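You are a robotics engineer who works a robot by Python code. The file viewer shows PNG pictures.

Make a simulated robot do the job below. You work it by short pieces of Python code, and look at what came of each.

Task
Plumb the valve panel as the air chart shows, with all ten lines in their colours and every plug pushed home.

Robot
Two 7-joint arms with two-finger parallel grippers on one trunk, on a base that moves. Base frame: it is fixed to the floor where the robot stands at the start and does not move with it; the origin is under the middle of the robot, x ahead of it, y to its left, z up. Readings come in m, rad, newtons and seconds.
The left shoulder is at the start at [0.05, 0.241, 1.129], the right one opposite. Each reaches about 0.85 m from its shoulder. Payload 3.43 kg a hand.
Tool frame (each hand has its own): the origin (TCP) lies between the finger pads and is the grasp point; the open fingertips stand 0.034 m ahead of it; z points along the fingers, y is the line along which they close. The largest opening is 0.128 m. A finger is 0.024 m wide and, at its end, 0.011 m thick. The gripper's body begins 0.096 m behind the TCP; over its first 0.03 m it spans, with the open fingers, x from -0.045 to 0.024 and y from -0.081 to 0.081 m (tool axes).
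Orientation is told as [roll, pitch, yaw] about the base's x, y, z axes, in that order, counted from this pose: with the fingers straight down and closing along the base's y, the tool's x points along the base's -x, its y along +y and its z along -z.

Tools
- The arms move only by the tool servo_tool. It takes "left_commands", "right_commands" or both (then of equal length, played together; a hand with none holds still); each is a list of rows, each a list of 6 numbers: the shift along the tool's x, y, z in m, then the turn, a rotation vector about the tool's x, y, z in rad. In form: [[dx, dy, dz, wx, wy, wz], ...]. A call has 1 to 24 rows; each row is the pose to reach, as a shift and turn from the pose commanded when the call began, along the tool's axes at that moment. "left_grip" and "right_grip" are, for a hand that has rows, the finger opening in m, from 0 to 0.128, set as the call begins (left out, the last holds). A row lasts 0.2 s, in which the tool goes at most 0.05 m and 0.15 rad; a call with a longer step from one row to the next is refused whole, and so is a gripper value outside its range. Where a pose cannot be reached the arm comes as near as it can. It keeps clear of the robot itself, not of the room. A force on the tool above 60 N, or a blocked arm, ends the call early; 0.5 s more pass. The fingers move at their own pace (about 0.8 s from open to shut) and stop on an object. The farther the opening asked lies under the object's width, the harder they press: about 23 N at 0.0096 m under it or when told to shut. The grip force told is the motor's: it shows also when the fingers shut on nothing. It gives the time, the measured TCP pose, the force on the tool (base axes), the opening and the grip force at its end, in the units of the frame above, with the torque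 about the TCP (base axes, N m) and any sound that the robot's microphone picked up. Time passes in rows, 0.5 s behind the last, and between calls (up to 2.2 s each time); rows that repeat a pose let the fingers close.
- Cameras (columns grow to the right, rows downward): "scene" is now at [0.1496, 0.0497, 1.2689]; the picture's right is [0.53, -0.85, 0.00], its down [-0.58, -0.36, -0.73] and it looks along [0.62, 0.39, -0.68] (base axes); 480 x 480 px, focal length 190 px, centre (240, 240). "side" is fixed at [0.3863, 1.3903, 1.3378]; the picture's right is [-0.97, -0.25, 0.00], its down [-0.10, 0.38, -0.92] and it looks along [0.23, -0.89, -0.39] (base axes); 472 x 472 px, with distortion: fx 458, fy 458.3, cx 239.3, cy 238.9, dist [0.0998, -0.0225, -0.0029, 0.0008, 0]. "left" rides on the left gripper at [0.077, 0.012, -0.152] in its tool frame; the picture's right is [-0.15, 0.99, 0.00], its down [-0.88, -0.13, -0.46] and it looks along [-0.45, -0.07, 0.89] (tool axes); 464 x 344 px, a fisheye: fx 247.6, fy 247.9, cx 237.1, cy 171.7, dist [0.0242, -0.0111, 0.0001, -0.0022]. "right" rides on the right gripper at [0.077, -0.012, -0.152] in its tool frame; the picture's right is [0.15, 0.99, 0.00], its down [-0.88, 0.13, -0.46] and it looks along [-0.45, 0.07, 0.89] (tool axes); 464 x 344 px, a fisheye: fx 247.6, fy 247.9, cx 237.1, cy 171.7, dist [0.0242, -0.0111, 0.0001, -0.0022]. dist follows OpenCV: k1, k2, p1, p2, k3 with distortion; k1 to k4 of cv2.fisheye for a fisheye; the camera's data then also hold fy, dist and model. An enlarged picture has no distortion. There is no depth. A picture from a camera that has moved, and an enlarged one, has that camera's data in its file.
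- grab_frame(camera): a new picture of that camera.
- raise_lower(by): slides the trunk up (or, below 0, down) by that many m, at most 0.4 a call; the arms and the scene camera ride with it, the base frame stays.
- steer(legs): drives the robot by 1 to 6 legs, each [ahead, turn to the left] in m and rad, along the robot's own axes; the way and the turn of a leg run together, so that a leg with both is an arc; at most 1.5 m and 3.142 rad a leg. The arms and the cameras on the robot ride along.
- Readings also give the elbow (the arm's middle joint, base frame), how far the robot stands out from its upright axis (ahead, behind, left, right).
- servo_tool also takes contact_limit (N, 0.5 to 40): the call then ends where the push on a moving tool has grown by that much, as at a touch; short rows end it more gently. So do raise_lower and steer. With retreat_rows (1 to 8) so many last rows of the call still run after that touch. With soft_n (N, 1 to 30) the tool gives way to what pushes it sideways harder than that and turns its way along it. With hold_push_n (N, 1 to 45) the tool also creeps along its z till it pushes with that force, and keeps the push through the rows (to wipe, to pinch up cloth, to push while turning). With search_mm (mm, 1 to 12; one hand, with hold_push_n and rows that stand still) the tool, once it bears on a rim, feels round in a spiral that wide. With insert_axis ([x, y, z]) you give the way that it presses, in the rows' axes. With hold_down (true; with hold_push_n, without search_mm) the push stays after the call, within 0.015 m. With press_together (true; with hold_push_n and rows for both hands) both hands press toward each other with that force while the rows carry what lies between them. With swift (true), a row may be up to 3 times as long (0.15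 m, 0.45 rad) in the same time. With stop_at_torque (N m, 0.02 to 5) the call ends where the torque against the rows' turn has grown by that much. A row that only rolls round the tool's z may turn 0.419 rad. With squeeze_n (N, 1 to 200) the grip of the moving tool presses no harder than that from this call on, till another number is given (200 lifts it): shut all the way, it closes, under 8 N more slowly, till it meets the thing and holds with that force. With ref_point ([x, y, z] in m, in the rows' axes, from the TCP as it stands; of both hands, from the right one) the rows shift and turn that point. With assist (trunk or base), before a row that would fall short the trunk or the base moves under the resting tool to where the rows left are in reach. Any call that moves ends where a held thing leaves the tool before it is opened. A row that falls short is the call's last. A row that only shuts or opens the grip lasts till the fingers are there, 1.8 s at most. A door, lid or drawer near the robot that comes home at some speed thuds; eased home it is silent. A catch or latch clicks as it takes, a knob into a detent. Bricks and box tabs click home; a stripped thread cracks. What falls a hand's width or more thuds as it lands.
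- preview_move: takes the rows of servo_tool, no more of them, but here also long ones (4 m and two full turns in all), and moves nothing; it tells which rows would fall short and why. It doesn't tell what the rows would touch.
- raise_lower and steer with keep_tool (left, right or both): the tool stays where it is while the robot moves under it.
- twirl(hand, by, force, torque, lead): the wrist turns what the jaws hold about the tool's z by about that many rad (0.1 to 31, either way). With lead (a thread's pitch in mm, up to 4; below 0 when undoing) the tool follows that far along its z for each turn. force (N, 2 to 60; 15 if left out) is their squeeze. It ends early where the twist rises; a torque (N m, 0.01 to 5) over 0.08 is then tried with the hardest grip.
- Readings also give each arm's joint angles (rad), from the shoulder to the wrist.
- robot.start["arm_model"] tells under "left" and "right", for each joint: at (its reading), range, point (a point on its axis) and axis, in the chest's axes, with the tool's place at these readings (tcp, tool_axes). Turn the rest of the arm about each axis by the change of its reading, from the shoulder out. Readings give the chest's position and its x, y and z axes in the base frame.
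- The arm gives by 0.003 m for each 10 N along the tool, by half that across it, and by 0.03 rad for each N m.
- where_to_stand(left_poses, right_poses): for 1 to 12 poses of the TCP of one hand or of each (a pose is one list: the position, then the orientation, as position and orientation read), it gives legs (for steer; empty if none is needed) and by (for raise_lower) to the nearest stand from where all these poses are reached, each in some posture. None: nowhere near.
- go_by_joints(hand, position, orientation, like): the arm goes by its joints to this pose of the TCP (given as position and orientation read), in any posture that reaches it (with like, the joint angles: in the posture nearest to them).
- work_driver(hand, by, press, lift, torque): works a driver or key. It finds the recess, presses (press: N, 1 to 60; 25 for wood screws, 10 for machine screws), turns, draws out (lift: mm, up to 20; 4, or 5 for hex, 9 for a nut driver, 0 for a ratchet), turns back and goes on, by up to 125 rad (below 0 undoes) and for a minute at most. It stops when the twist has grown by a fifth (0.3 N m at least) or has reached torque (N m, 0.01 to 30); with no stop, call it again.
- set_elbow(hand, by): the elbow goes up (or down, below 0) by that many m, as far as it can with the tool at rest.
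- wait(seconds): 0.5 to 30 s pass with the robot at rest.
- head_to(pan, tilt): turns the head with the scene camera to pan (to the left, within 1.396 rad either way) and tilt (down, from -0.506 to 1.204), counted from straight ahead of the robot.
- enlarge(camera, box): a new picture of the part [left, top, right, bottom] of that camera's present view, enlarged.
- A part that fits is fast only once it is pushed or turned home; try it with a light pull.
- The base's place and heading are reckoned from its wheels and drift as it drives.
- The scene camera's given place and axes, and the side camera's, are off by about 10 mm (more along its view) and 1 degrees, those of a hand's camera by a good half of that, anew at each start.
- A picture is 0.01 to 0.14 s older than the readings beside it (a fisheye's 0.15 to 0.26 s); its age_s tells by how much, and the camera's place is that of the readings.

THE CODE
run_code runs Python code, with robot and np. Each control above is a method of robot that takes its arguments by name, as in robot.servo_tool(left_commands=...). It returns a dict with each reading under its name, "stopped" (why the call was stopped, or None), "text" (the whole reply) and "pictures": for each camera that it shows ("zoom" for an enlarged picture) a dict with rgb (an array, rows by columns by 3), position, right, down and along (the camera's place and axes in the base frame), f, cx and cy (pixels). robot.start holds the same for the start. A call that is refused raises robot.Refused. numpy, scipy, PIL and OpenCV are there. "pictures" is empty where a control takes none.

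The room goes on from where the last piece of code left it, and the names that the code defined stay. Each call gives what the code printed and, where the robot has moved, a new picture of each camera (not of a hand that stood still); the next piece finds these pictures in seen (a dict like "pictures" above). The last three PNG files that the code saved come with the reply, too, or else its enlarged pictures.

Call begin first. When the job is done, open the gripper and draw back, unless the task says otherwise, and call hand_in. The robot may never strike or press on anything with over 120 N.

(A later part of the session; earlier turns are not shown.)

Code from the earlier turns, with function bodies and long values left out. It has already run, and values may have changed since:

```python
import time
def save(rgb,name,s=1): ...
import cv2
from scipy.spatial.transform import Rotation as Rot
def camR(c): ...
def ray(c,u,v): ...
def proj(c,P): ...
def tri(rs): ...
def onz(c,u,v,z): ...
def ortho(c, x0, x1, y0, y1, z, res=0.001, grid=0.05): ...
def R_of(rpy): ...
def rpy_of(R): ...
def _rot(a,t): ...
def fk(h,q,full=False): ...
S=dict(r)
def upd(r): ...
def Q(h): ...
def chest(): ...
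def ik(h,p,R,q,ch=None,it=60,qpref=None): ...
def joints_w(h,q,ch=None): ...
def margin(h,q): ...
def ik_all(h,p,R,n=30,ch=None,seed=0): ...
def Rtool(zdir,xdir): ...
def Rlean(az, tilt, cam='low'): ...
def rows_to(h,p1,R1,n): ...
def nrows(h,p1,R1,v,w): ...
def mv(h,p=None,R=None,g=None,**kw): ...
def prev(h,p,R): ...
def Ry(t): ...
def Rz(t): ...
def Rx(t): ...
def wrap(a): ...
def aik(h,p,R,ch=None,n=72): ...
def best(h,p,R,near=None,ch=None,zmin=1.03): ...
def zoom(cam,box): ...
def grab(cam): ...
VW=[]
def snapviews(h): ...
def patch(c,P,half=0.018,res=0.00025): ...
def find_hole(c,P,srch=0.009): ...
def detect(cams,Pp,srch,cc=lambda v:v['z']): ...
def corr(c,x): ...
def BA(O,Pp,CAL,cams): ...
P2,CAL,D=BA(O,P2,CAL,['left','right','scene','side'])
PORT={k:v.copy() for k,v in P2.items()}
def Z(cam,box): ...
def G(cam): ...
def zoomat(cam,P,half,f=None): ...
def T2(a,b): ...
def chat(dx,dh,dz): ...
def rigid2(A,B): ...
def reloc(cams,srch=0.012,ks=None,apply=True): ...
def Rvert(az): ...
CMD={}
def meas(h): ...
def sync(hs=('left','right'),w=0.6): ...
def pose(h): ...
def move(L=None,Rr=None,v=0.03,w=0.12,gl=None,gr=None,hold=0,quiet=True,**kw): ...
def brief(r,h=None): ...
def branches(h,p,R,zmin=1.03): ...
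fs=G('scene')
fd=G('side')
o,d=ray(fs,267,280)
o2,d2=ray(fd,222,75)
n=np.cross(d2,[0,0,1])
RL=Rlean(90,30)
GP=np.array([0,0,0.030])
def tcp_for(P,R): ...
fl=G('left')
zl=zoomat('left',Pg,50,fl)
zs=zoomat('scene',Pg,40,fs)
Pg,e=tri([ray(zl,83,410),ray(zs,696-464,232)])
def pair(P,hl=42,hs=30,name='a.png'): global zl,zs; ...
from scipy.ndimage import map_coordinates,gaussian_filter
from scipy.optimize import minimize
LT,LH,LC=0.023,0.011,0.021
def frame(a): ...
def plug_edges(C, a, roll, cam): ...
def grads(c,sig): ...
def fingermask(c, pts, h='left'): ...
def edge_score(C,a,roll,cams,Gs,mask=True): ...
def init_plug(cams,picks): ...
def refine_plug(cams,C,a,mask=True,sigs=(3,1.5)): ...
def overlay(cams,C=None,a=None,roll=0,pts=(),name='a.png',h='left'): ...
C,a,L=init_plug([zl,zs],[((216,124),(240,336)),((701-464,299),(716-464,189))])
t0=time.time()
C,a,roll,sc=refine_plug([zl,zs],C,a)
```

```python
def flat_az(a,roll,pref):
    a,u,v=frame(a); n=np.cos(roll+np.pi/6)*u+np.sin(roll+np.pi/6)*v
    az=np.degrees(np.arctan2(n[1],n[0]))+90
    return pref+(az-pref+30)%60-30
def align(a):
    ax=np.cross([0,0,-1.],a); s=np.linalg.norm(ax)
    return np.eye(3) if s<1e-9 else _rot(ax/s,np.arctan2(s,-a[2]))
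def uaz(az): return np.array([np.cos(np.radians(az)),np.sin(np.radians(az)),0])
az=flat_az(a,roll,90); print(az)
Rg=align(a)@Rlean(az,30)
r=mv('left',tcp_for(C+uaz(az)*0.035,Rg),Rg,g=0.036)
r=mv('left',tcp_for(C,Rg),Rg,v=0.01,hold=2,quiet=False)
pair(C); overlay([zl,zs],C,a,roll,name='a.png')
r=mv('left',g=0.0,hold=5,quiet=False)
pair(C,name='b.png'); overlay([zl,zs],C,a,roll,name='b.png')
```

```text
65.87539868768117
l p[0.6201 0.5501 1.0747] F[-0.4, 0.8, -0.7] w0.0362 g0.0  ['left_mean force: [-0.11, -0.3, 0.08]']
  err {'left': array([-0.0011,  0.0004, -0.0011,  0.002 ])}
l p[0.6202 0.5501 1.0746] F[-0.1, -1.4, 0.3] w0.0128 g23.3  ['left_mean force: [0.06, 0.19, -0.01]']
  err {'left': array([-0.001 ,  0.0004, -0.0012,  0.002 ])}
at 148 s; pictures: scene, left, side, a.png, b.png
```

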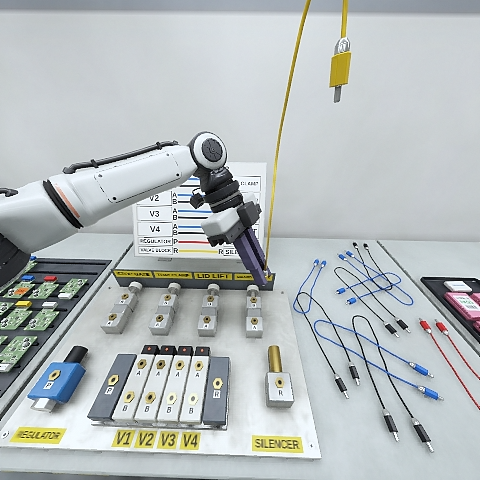

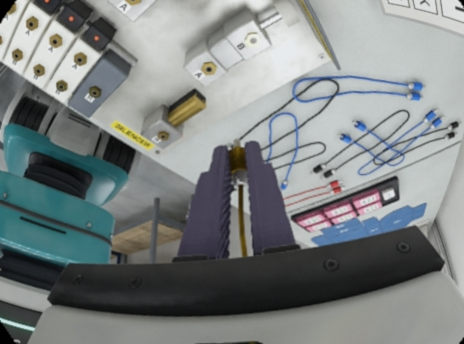

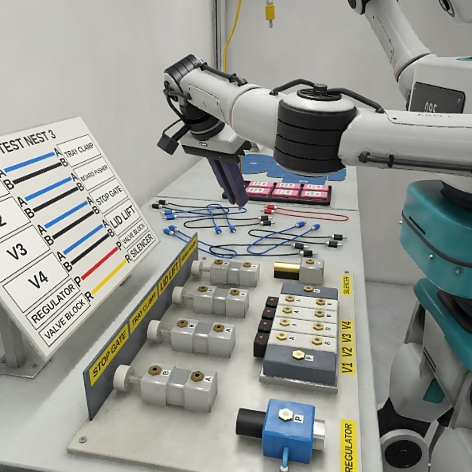

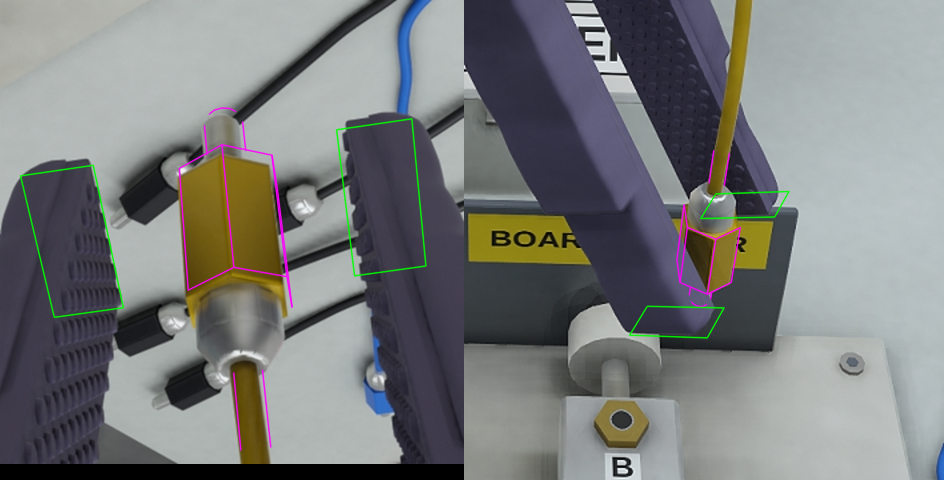

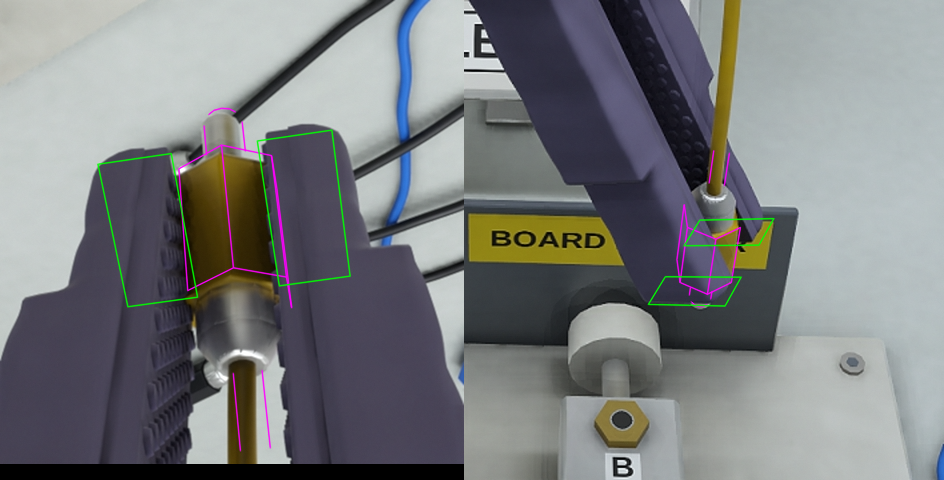

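```python
H={}
def set_held(C,a,roll):
    pm,Rm=meas('left'); a_,u,v=frame(a)
    Ct=(C-pm)@Rm; Ct[1]=0; at=a_@Rm
    H.update(C=Ct,a=at)
def held_world(m=True):
    pm,Rm=meas('left') if m else pose('left'); return pm+Rm@H['C'],Rm@H['a']
def pose_for(tip,az):
    # tool pose that puts the held plug's tip at `tip`, axis down, body leaning toward az
    a=H['a']/np.linalg.norm(H['a']); y=np.array([0,1.,0]); y=y-a*(y@a); y/=np.linalg.norm(y)
    Mt=np.array([np.cross(y,a),y,a]).T; R=Rlean(az,0)@Mt.T
    return np.array(tip)-R@(H['C']+a*LT),R
set_held(C,a,roll); print(H)
k='silR'; azi=85
pL=pose_for(PORT[k]+[0,0,0.07],azi); pR=(np.array([0.57,0.45,1.33]),Rlean(225,45))
print(robot.preview_move(left_commands=rows_to('left',*pL,8),right_commands=rows_to('right',*pR,8))['text'])
r=move(L=pL,Rr=pR,v=0.015,w=0.08,quiet=False)
r=move(L=pose_for(PORT[k]+[0,0,0.016],azi),Rr=([0.57,0.45,1.28],None),v=0.01,hold=2,quiet=False)
print(Q('left'),Q('right'))
Cw,aw=held_world(); pair(Cw+aw*0.02,hl=35); overlay([zl,zs],Cw,aw,0,pts=[PORT[k]])
```

```text
{'C': array([-0.0005,  0.    ,  0.0289]), 'a': array([0.5004, 0.0006, 0.8658])}
every row is in reach
l p[0.4698 0.515  1.0297] F[0.3, -0.2, -0.5] w0.0128 g23.0 | r p[0.5698 0.4503 1.3283] F[0.5, 0.6, -0.5] w0.0034 g23.1  
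  err {'left': array([-0.0002,  0.0018, -0.0012,  0.0058]), 'right': array([-0.0002,  0.0003, -0.0017,  0.0042])}
l p[0.4693 0.515  0.9769] F[0.4, -0.1, -0.9] w0.0128 g22.7 | r p[0.5681 0.452  1.2805] F[-0.6, -0.2, -0.3] w0.0034 g22.9  ['left_mean force: [-0.05, -0.11, 0.06]', 'right_mean force: [-0.08, 0.0, 0.16]']
  err {'left': array([-0.0007,  0.0018, -0.    ,  0.0011]), 'right': array([-0.0019,  0.002 ,  0.0005,  0.0109])}
[ 1.562  0.257 -1.696  1.927  1.662 -0.948 -0.288] [ 2.386  1.227 -1.506  2.262 -1.257  1.356 -2.499]
at 152 s; pictures: scene, right, left, side, a.png
```

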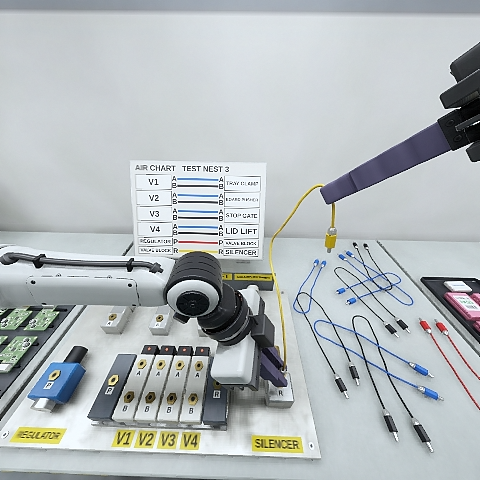

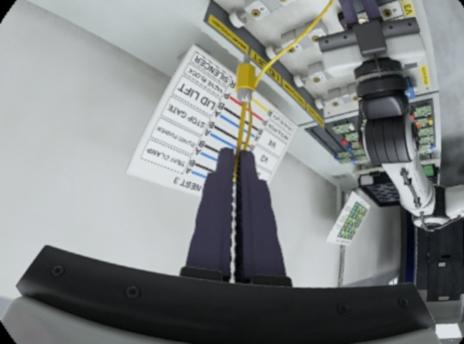

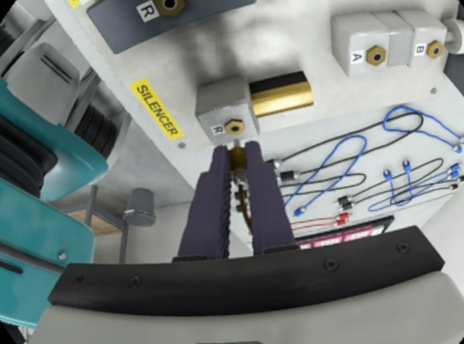

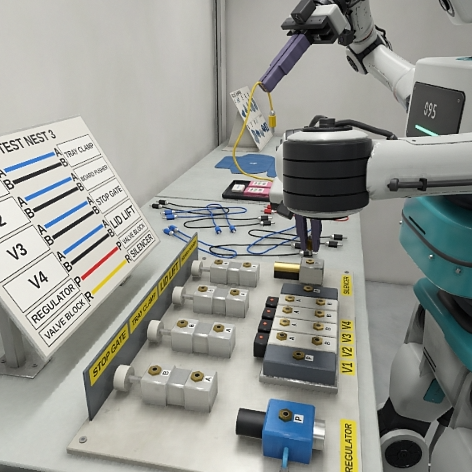

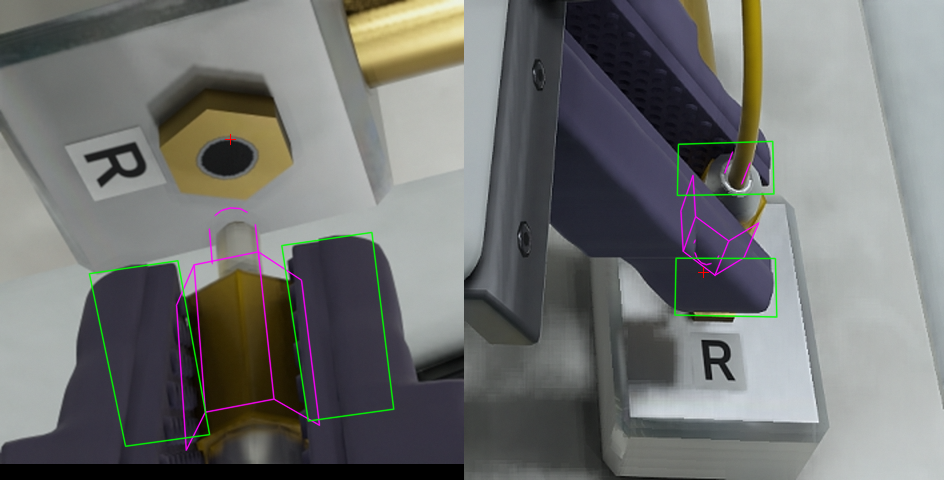

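```python
pc,Rc=pose('left')
r=mv('left',pc+[-0.0008,0,-0.024],Rc,v=0.002,contact_limit=3,quiet=False)
r=upd(robot.wait(seconds=0.5)); brief(r,'left')
Cw,aw=held_world(); print('tip',Cw+aw*LT,PORT[k]); pair(Cw+aw*0.02,hl=35); overlay([zl,zs],Cw,aw,0,pts=[PORT[k]])
```

```text
l p[0.4703 0.5125 0.9592] F[1.9, -1.9, 0.2] w0.0128 g23.1 STOP:stopped in row 12 (left hand): the force on the tool changed by as much as was asked; the commanded pose now lies on the row's line, as far along as the tool got ["stopped in row 12 (left hand): the force on the tool changed by as much as was asked; the commanded pose now lies on the row's line, as far along as the tool got"]
  err {'left': array([ 0.0011, -0.0007,  0.0063,  0.005 ])}
l p[0.4703 0.5125 0.9593] F[2.5, -2.5, 0.6] w0.0128 g22.9  ['left_mean force: [2.18, -2.73, -0.16]']
tip [0.4692 0.4975 0.9115] [0.4687 0.4983 0.9131]
at 155 s; pictures: scene, left, side, a.png
```

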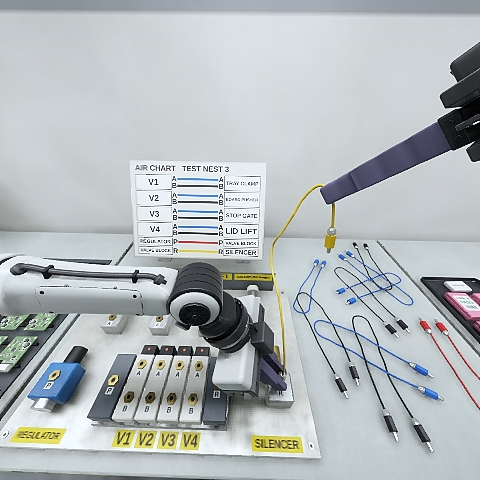

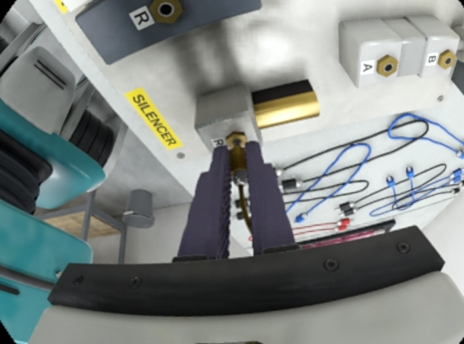

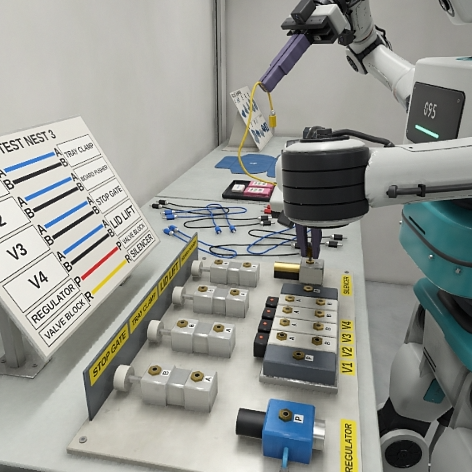

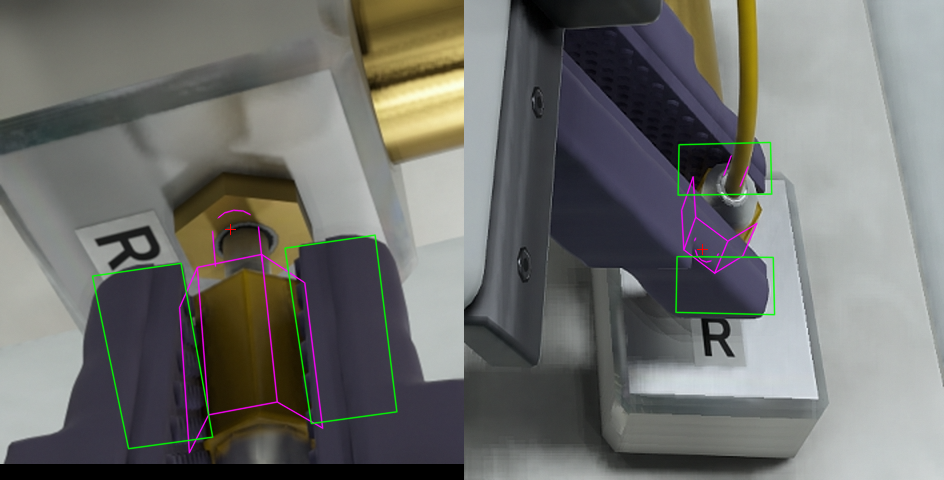

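```python
def Fm(r,h='left'):
    for l in r['text'].split('\n'):
        if l.startswith(h+'_mean force'): return np.array(eval(l.split(':')[1]))
    return np.array(r[h+'_wrist_force'])
def extra(r):
    known=set(robot.start.keys())
    return [l for l in r['text'].split('\n') if l.split(':')[0] not in known and 'joints allow a turn' not in l and 'mean force' not in l]
F=Fm(r)
for i in range(12):
    pc,Rc=pose('left')
    r=mv('left',pc+[F[0]*0.0002,F[1]*0.0002,-0.0012],Rc,hold=3); F=Fm(r)
    Cw,aw=held_world(); print(i,'cmd z %.4f'%pose('left')[0][2],'tip',Cw+aw*LT,F,r['left_gripper_width'],extra(r))
    if F[2]>12: break
pair(Cw+aw*0.02,hl=35);
```

```text
0 cmd z 0.9580 tip [0.4693 0.4975 0.911 ] [ 0.41 -2.07  1.48] 0.0128 []
1 cmd z 0.9568 tip [0.4689 0.4987 0.9096] [ 0.76 -2.52  2.01] 0.0128 []
2 cmd z 0.9556 tip [0.4682 0.4974 0.9094] [ 0.36 -2.12  2.66] 0.0128 []
3 cmd z 0.9544 tip [0.468  0.4979 0.9083] [0.38 0.23 4.88] 0.0128 []
4 cmd z 0.9532 tip [0.4681 0.4979 0.9083] [ 0.33 -0.37  4.88] 0.0128 []
5 cmd z 0.9520 tip [0.4692 0.4977 0.9064] [-0.88 -0.5   4.5 ] 0.0128 []
6 cmd z 0.9508 tip [0.4692 0.4976 0.9061] [-0.47  0.33  5.82] 0.0128 []
7 cmd z 0.9496 tip [0.4678 0.4979 0.906 ] [-0.41  0.82  7.91] 0.0128 []
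l p[0.4689 0.5132 0.9536] F[1.9, -1.5, 8.5] w0.0128 g22.8  ['left_mean force: [0.81, -1.16, 8.19]']
  err {'left': array([-0.0019,  0.0025,  0.0052,  0.0048])}
8 cmd z 0.9484 tip [0.4678 0.4981 0.9059] [ 0.81 -1.16  8.19] 0.0128 []
l p[0.4694 0.5133 0.953 ] F[0.7, 0.1, 9.9] w0.0128 g23.0  ['left_mean force: [0.75, 0.88, 9.74]']
  err {'left': array([-0.0016,  0.0028,  0.0058,  0.0042])}
9 cmd z 0.9472 tip [0.4684 0.4981 0.9053] [0.75 0.88 9.74] 0.0128 []
l p[0.4694 0.5132 0.9525] F[0.5, 2.8, 12.2] w0.0128 g23.2  ['left_mean force: [0.48, 3.24, 12.06]']
  err {'left': array([-0.0017,  0.0025,  0.0065,  0.0035])}
10 cmd z 0.9460 tip [0.4683 0.4982 0.9047] [ 0.48  3.24 12.06] 0.0128 []
at 165 s; pictures: scene, left, side, a.png
```

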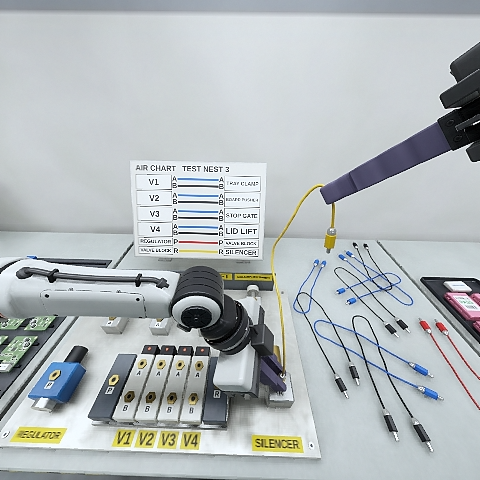

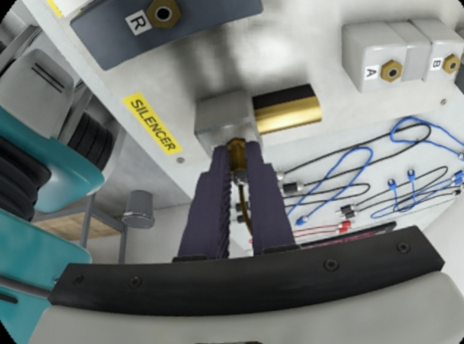

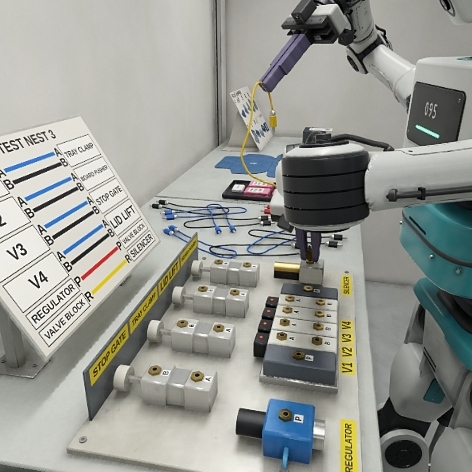

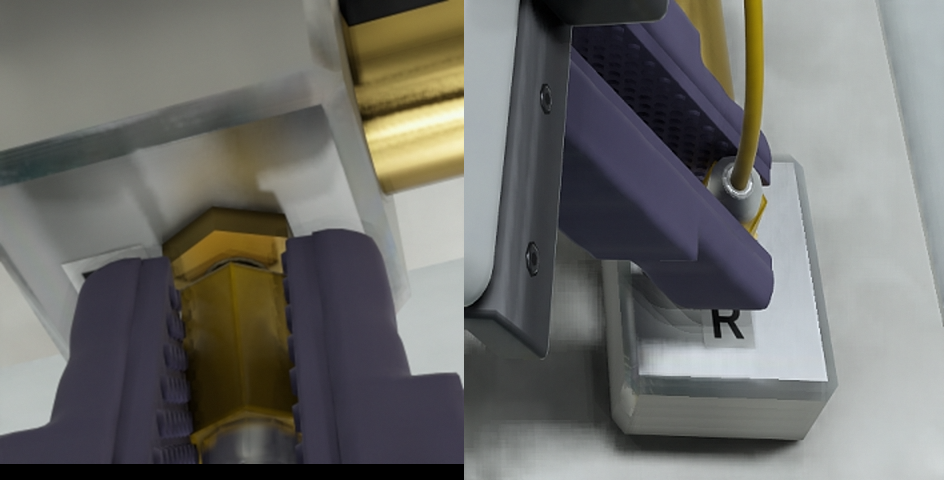

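```python
def step_push(n,fmax,dz=0.0012,gain=0.0002,F=None,verbose=True):
    F=np.zeros(3) if F is None else F; log=[]
    for i in range(n):
        pc,Rc=pose('left'); p1=pc+[F[0]*gain,F[1]*gain,-dz]
        r=upd(robot.servo_tool(left_commands=rows_to('left',p1,Rc,1)*3)); 
        if r['stopped']: CMD['left']=meas('left'); print('STOP',r['stopped']); break
        CMD['left']=(p1,Rc); F=Fm(r); Cw,aw=held_world(); ex=extra(r); log.append(((Cw+aw*LT)[2],F,ex))
        if verbose: print(i,'tip',Cw+aw*LT,F,r['left_ft_torque'],r['left_gripper_width'],ex)
        if F[2]>fmax or ex: break
    return F,log
F,log=step_push(10,22,F=F)
Cw,aw=held_world(); pair(Cw+aw*0.02,hl=35);
```

```text
0 tip [0.4692 0.4986 0.9046] [-0.97  1.7  12.24] [-0.1, 0.1, -0.03] 0.0128 []
1 tip [0.4682 0.4985 0.9019] [-0.01  1.13  9.85] [-0.16, 0.05, 0.01] 0.0128 ['heard: snap']
at 167 s; pictures: scene, left, side, a.png
```

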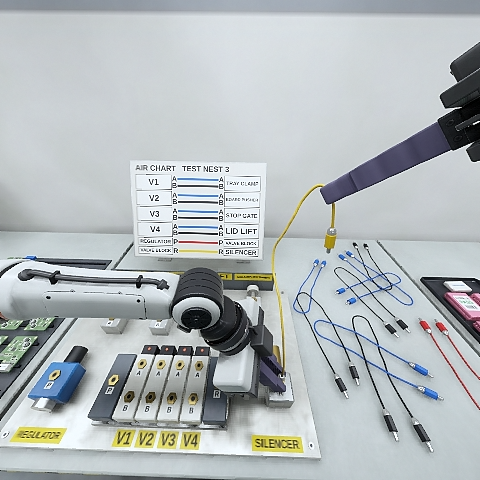

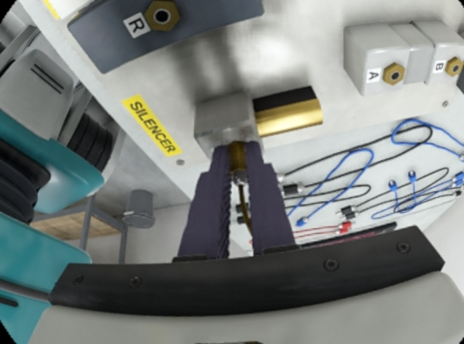

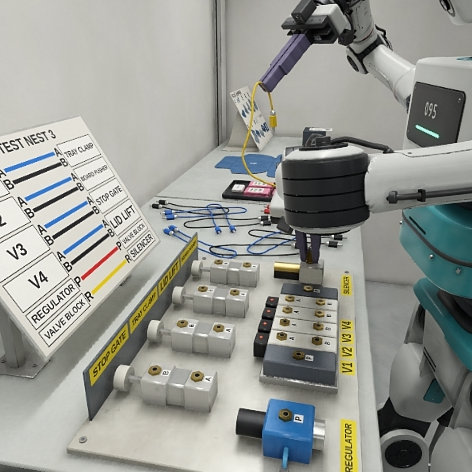

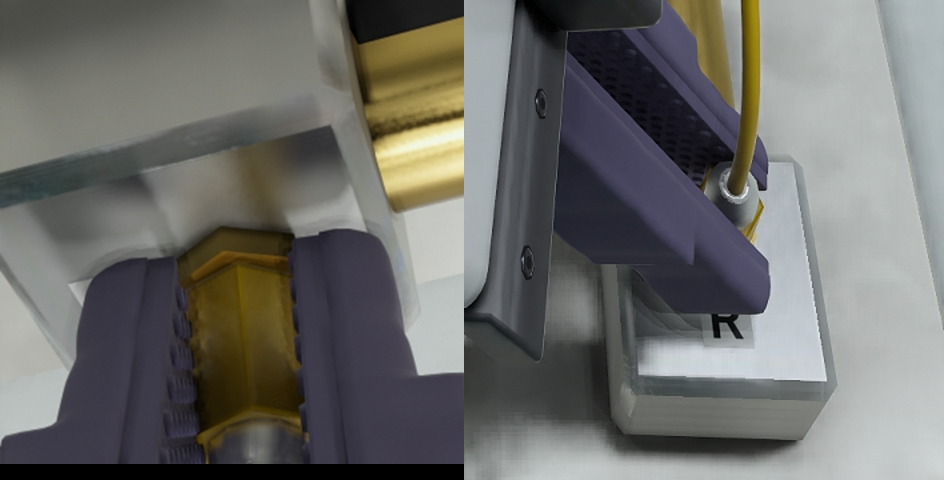

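```python
F,log=step_push(4,15,F=F)
for i in range(12):
    F,log=step_push(1,99,dz=-0.002,F=F)
    if F[2]<-3.5: break
```

```text
0 tip [0.4682 0.4984 0.9018] [-0.01 -0.58 12.18] [-0.17, 0.03, -0.03] 0.0128 []
1 tip [0.4683 0.4985 0.9017] [-0.64  0.44 14.26] [-0.17, 0.0, -0.04] 0.0128 []
2 tip [0.4682 0.4985 0.9017] [ 0.02  1.3  17.54] [-0.2, -0.03, -0.05] 0.0129 []
0 tip [0.4683 0.4984 0.9016] [ 1.16 -0.19 12.15] [-0.2, -0.05, 0.04] 0.0129 []
0 tip [0.4683 0.4985 0.9016] [-0.02 -2.    7.9 ] [-0.18, -0.04, 0.03] 0.0128 []
0 tip [0.4682 0.4986 0.9016] [ 0.91 -0.67  4.91] [-0.09, -0.02, 0.05] 0.0128 []
0 tip [0.4683 0.4987 0.9017] [-1.18 -0.72  1.59] [-0.08, 0.03, 0.02] 0.0128 []
0 tip [0.4682 0.4986 0.9017] [-1.62 -3.77 -0.51] [-0.07, 0.04, 0.01] 0.0128 []
0 tip [0.4682 0.4985 0.9017] [-0.29 -1.45 -1.66] [0.05, 0.05, 0.02] 0.0128 []
0 tip [0.4678 0.4982 0.9038] [-0.16  0.36 -4.23] [0.21, 0.0, -0.02] 0.0128 []
at 174 s; pictures: scene, left, side
```

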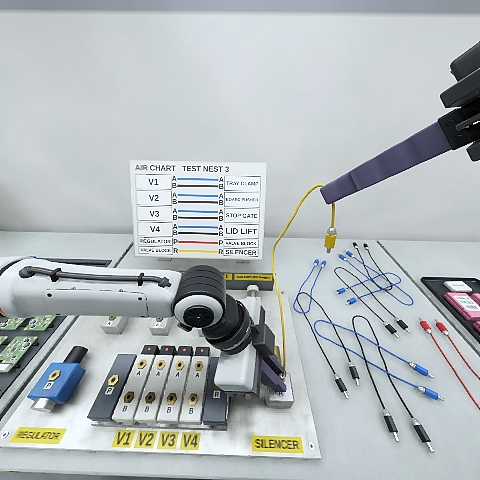

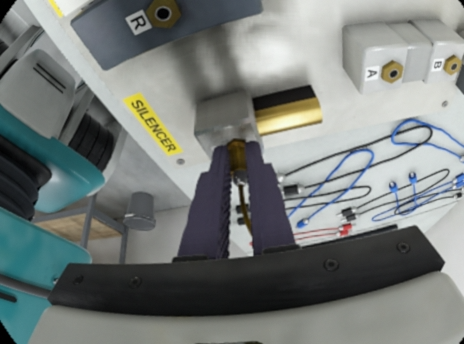

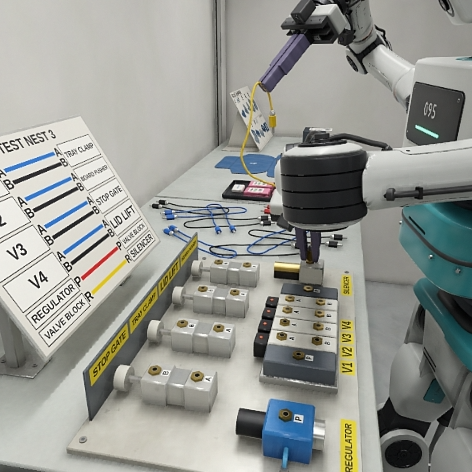

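```python
z1=zoomat('left',Cw+aw*0.02,25)
F,log=step_push(12,14,dz=0.0018,F=F)
z2=zoomat('left',Cw+aw*0.02,25)
save(np.hstack([z1['rgb'],z2['rgb']]),'a.png')
```

```text
0 tip [0.4677 0.4982 0.9039] [-1.43  3.33 -0.45] [0.25, 0.05, -0.01] 0.0128 []
1 tip [0.4679 0.4981 0.904 ] [-1.51  2.23 -0.03] [0.19, 0.09, 0.01] 0.0128 []
2 tip [0.4678 0.4983 0.9038] [-1.54  0.83  2.12] [-0.04, 0.05, -0.02] 0.0128 []
3 tip [0.4684 0.4982 0.9042] [-0.43  0.22  6.43] [-0.06, 0.03, -0.02] 0.0128 []
4 tip [0.4686 0.4981 0.9041] [-0.28  0.62  7.98] [-0.1, 0.01, 0.0] 0.0128 []
5 tip [0.4691 0.4982 0.9028] [-0.18  1.56  9.85] [-0.05, -0.01, 0.01] 0.0128 []
6 tip [0.47   0.4969 0.9021] [-0.13  1.16  9.8 ] [-0.1, 0.01, -0.01] 0.0128 []
7 tip [0.4689 0.498  0.9007] [-0.39  0.15 10.51] [-0.15, 0.02, 0.01] 0.0128 []
8 tip [0.4689 0.4981 0.9008] [-0.45  1.19 14.95] [-0.16, 0.0, 0.0] 0.0128 []
at 180 s; pictures: scene, left, side, a.png
```

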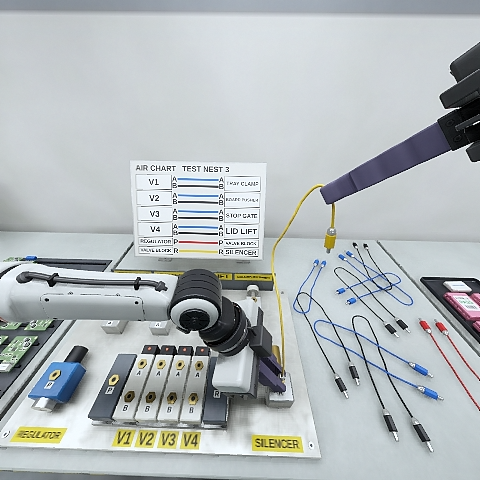

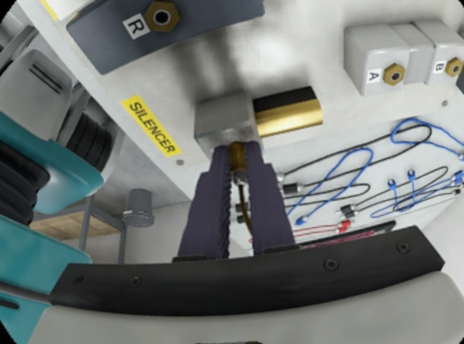

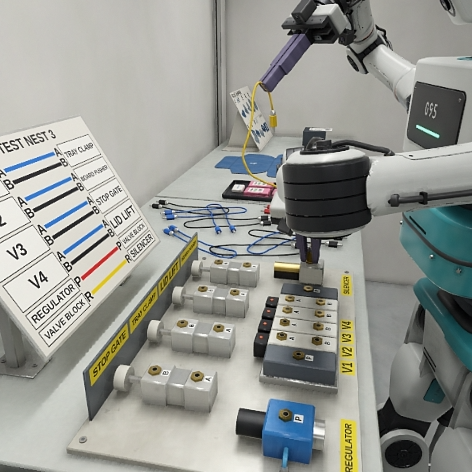

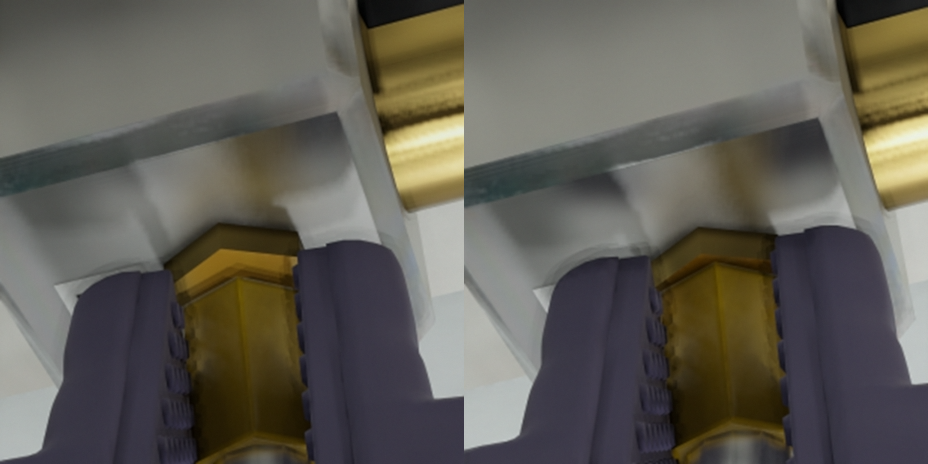

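```python
def release(az,F,g=0.024,back=0.04,up=0.05):
    for i in range(6):
        if F[2]<4: break
        F,_=step_push(1,99,dz=-max(0.001,(F[2]-2.5)*0.00045),F=F,verbose=False)
    print('release at',F)
    r=mv('left',g=g,hold=3)
    pc,Rc=pose('left')
    r=mv('left',pc+[0,0,0.012]+uaz(az)*0.006,Rc,v=0.006)
    r=mv('left',pc+uaz(az)*back+[0,0,up],Rc,v=0.012,hold=2)
    return r
r=release(85,F)
pair(PORT['silR']+[0,0,0.015],hl=30);
```

```text
release at [ 1.8  -2.31  3.45]
at 185 s; pictures: scene, left, side, a.png
```

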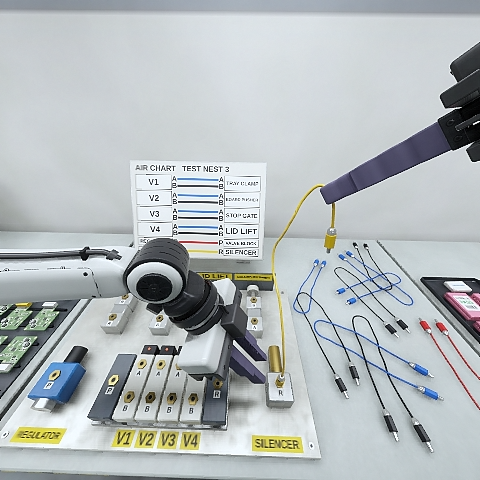

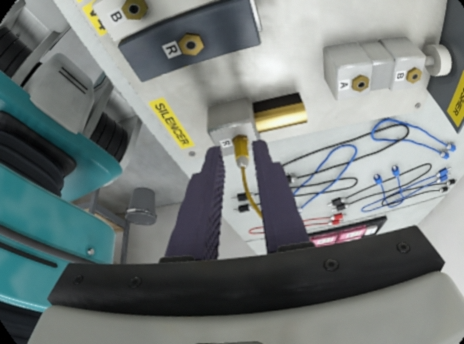

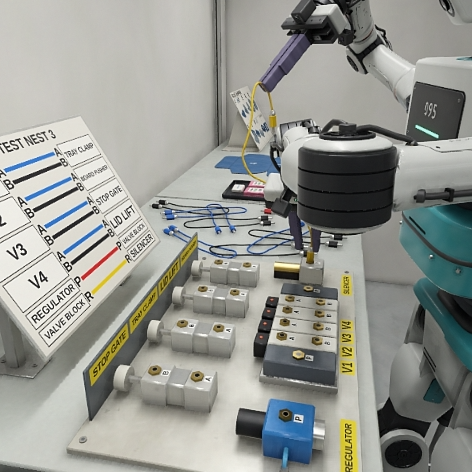

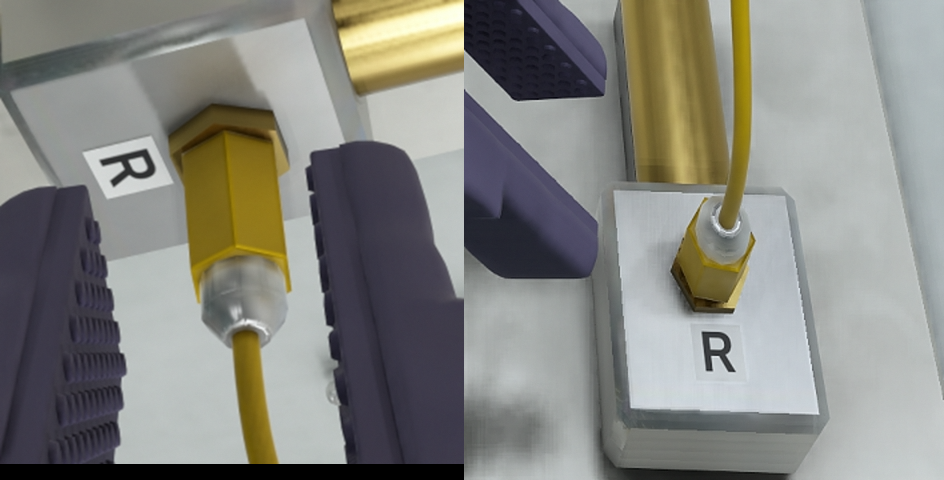

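```python
r=mv('left',[0.52,0.72,1.12],Rlean(90,30),g=0.045)
pR=(np.array([0.57,0.57,1.25]),Rlean(245,48))
print(prev('right',*pR))
r=mv('right',*pR,v=0.012,w=0.08,hold=2,quiet=False); print(Q('right'))
```

```text
every row is in reach
r p[0.5706 0.5716 1.2508] F[0.5, 0.0, -0.4] w0.0034 g23.1  ['right_mean force: [-0.39, 0.21, -0.07]']
  err {'right': array([0.0006, 0.0016, 0.0008, 0.0095])}
[ 2.183  0.979 -1.543  2.19  -1.326  1.021 -2.669]
at 190 s; pictures: scene, right, left, side
```

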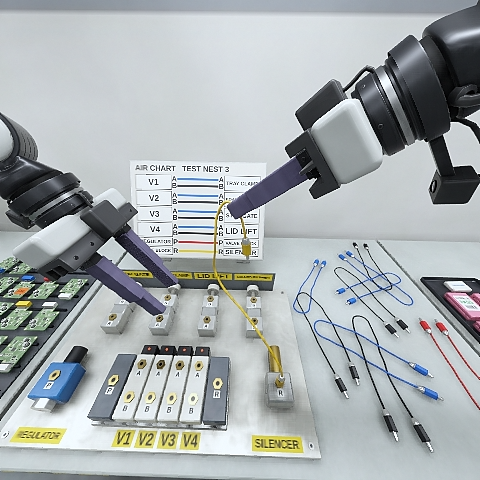

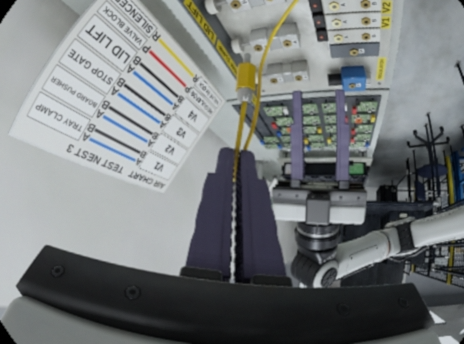

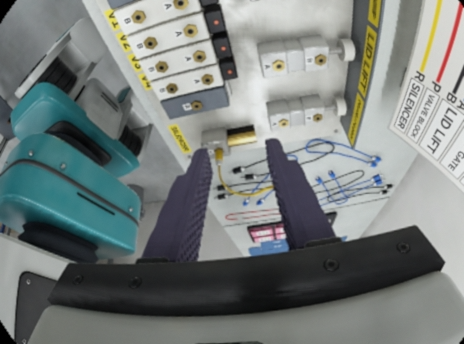

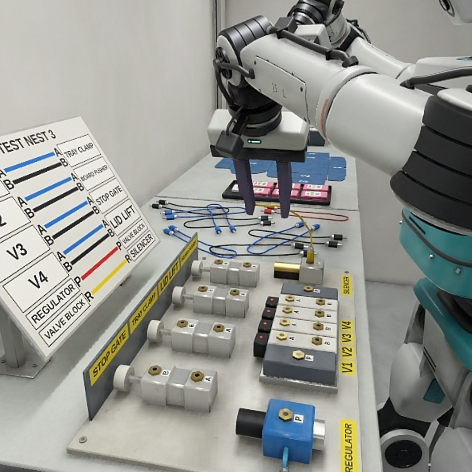

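```python
zr=Z('right',[177,0,327,150]); zs=Z('scene',[190,185,280,275])
overlay([zr,zs],h=None)
```

```text
at 190 s; pictures: a.png
```

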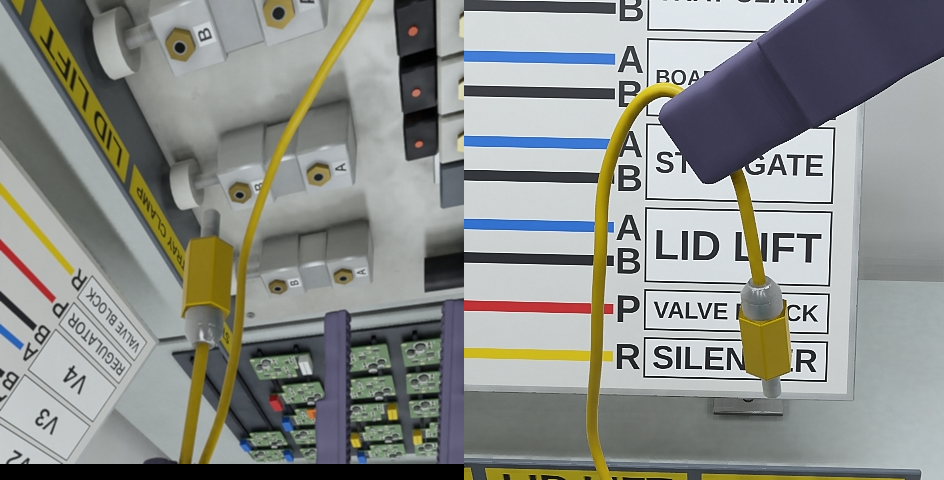

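```python
C,a,L=init_plug([zr,zs],[((211,212),(203,342)),((772-464,394),(759-464,285))]); print(C,a,L)
C,a,roll,sc=refine_plug([zr,zs],C,a,mask=False); print(C,a,roll,sc,flat_az(a,roll,80))
def curve3(c1,pts1,c2,pts2):
    pts2=np.array(pts2,float); t=np.linspace(0,len(pts2)-1,200); d=np.c_[np.interp(t,range(len(pts2)),pts2[:,0]),np.interp(t,range(len(pts2)),pts2[:,1])]
    R2=[ray(c2,*q) for q in d]; out=[]
    for p in pts1:
        r1=ray(c1,*p); T=[tri([r1,r2]) for r2 in R2]; out.append(min(T,key=lambda x:x[1][0]))
    return out
for P,e in curve3(zs,[(622-464,125),(603-464,190),(599-464,300),(593-464,420),(603-464,475)],zr,[(205,463),(225,400),(238,330),(244,250),(265,180),(300,115),(335,50),(366,0)]): print(P-C,np.round(e[0],4))
pm,Rm=meas('right'); print('B in right tool',(C-pm)@Rm,'tips',pm+Rm[:,2]*0.034-C)
overlay([zr,zs],C,a,roll,h='right')
```

```text
[0.5718 0.5763 1.1636] [ 0.0165 -0.1234 -0.9922] 0.04429984258828804
[0.5717 0.5763 1.165 ] [-0.0048 -0.1293 -0.9916] 0.04482398994786532 10.68324560513123 57.66324876968551
[0.0121 0.042  0.0531] 0.0091
[0.0116 0.0497 0.0416] 0.0002
[0.0066 0.0524 0.0047] 0.0001
[ 0.0076  0.0583 -0.048 ] 0.0002
[ 0.0049  0.0559 -0.0725] 0.0001
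B in right tool [0.061  0.0011 0.0605] tips [0.0098 0.0182 0.0633]
at 190 s; pictures: a.png
```

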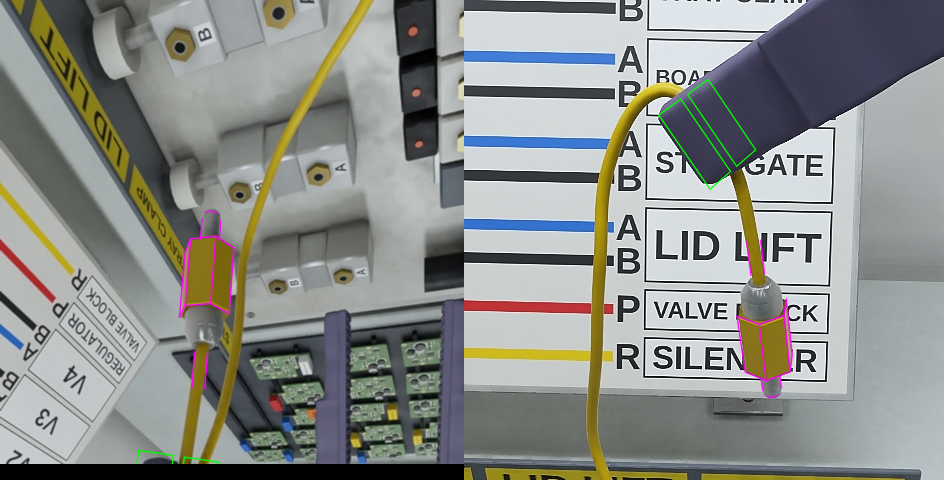

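```python
az=flat_az(a,roll,110); Rg=align(a)@Rlean(az,30); print(az)
r=mv('left',tcp_for(C+uaz(az)*0.10+[0,0,0.0],Rg),Rg,g=0.028)
r=mv('left',tcp_for(C+uaz(az)*0.03,Rg),Rg,v=0.01,hold=2,quiet=False)
pair(C); C,a,roll,sc=refine_plug([zl,zs],C,a); print(C,a,roll,sc); overlay([zl,zs],C,a,roll)
```

```text
117.66324876968551
l p[0.5499 0.6201 1.1905] F[0.3, -0.3, 0.4] w0.0276 g0.1  ['left_mean force: [0.19, -0.11, 0.2]']
  err {'left': array([-0.001 ,  0.0006,  0.0015,  0.0112])}
[0.5718 0.5764 1.1647] [-0.0032 -0.1355 -0.9908] 0.05851446960545879 10.158170597778906
at 193 s; pictures: scene, left, side, a.png
```

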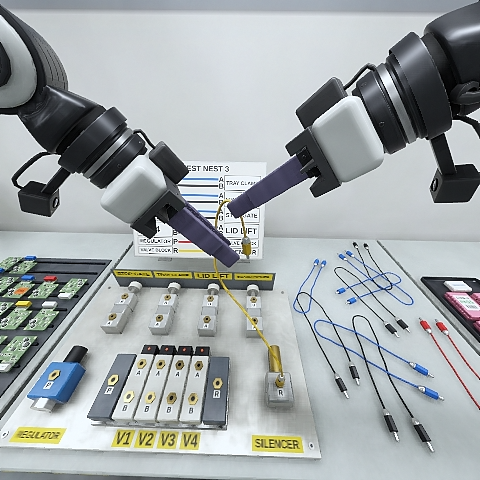

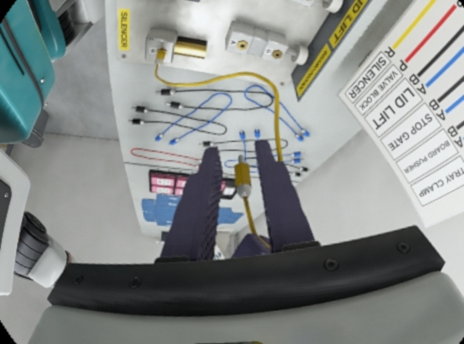

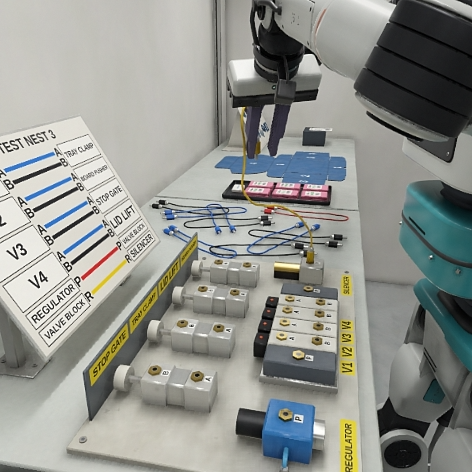

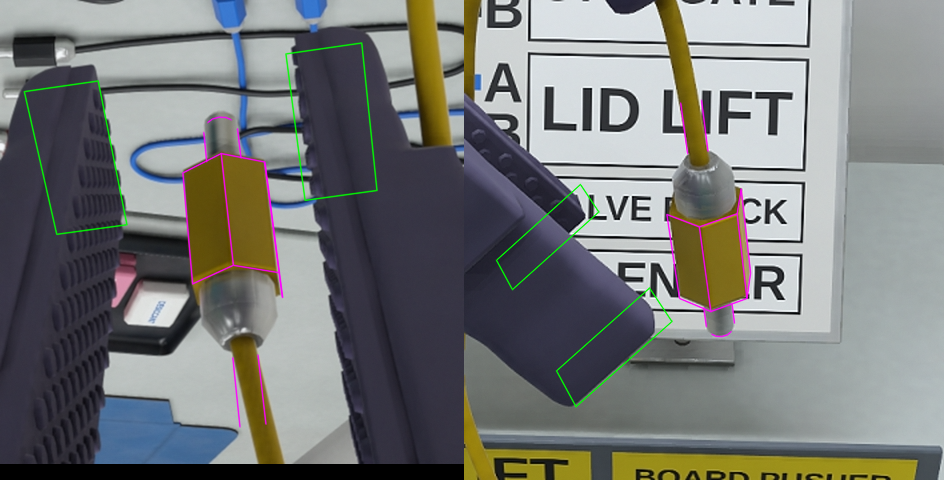

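```python
MOUNT={}
for h in ('left','right'):
    ps=[];rs=[]
    for v in VW:
        if v['cam']==h:
            p,R_=v['pose']; ps.append((v['z']['position']-p)@R_); rs.append(R_.T@camR(v['z']))
    MOUNT[h]=(np.mean(ps,0),Rot.from_matrix(np.array(rs)).mean().as_matrix()); print(h,MOUNT[h][0],np.std(ps,0),np.std((Rot.from_matrix(MOUNT[h][1]).inv()*Rot.from_matrix(np.array(rs))).as_rotvec(),0))
def fixcam(cam,c):
    if cam in MOUNT:
        p,R_=meas(cam); c=dict(c); c['position']=p+R_@MOUNT[cam][0]; c['right'],c['down'],c['along']=(R_@MOUNT[cam][1]).T
    return corr(c,CAL[cam])
def Z(cam,box): return fixcam(cam,zoom(cam,box))
def G(cam): return fixcam(cam,grab(cam))
upd(robot.wait(seconds=0.5))
pair(C); C,a,roll,sc=refine_plug([zl,zs],C,a); print(C,a,roll,sc)
def grasp(C,a,az,tilt=30):
    Rg=align(a)@Rlean(az,tilt)
    off=pose('left')[0]-meas('left')[0]
    r=mv('left',tcp_for(C,Rg)+off,Rg,v=0.008,hold=2)
    r=mv('left',g=0.0,hold=4); print('grip',r['left_gripper_width'],r['left_grip_force'],Fm(r))
    set_held(C,a,0); print(H)
grasp(C,a,az)
pair(C); Cw,aw=held_world(); overlay([zl,zs],Cw,aw,roll)
```

```text
left [ 0.078   0.0118 -0.1523] [0.0005 0.0013 0.0007] [0.0012 0.0013 0.0013]
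right [ 0.0768 -0.012  -0.1522] [0.001  0.001  0.0009] [0.0016 0.001  0.0012]
[0.5717 0.5762 1.1655] [-0.005  -0.1272 -0.9919] 0.060216793429679075 10.364804826183928
grip 0.013 22.2 [ 0.28 -0.13 -0.02]
{'C': array([-0.0022,  0.    ,  0.0303]), 'a': array([ 0.4965, -0.002 ,  0.8681])}
at 197 s; pictures: scene, left, side, a.png
```

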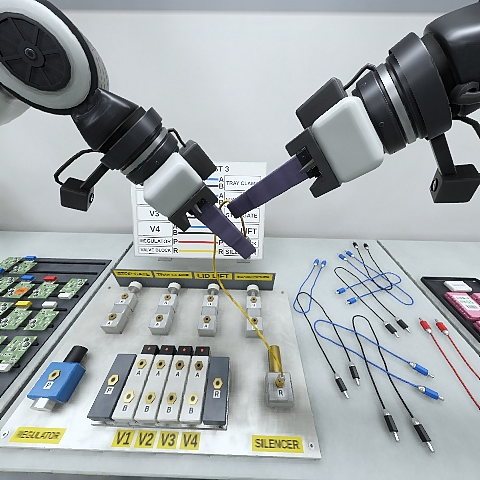

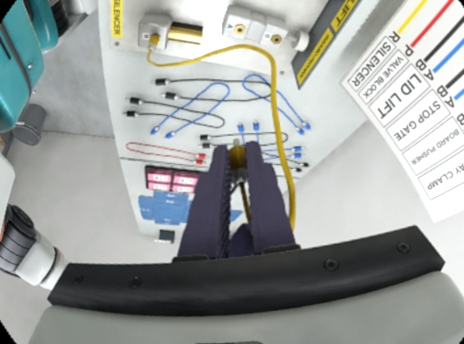

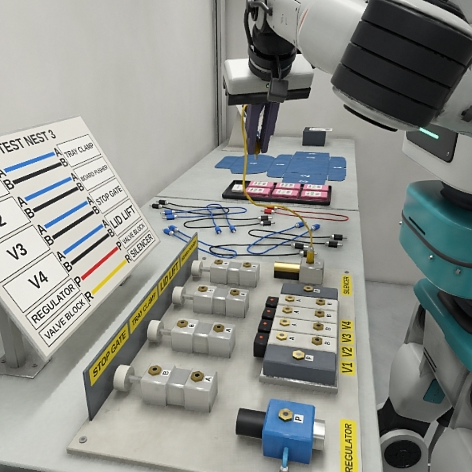

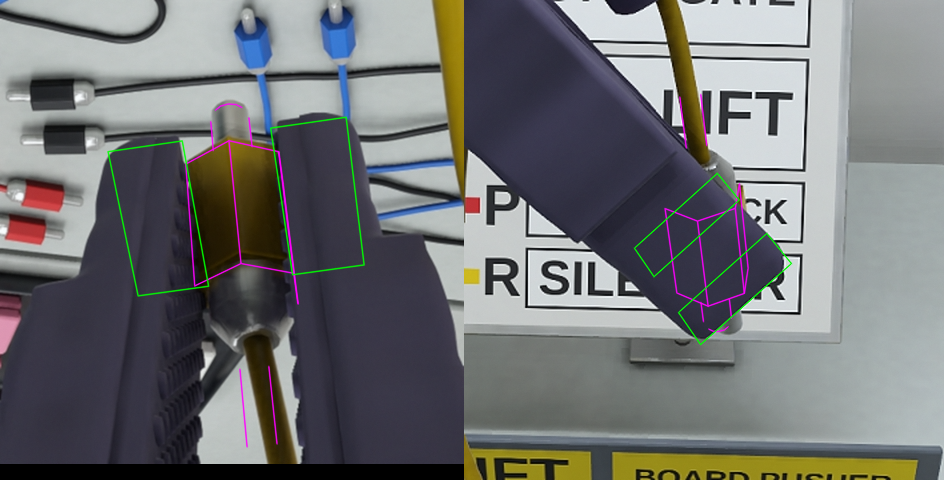

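```python
def right_off():
    r=mv('right',g=0.03,hold=3)
    p,R_=pose('right'); r=mv('right',p-R_[:,2]*0.06,R_,v=0.012)
    r=mv('right',[0.62,0.33,1.25],Rlean(210,30))
right_off()
k='R'; azi=85
r=move(L=pose_for(PORT[k]+[0,0,0.10],azi),v=0.015,w=0.08)
r=move(L=pose_for(PORT[k]+[0,0,0.012],azi),v=0.012,hold=2,quiet=False); print(Q('left'))
Cw,aw=held_world(); pair(Cw+aw*0.02,hl=35); overlay([zl,zs],Cw,aw,roll,pts=[PORT[k]])
```

```text
l p[0.4581 0.6388 0.9749] F[0.2, 0.1, -0.1] w0.0129 g23.1  ['left_mean force: [0.36, -0.17, -0.04]']
  err {'left': array([0.0004, 0.0028, 0.0018, 0.0075])}
[ 1.524  0.672 -1.667  2.115  1.733 -1.028 -0.546]
at 206 s; pictures: scene, right, left, side, a.png
```

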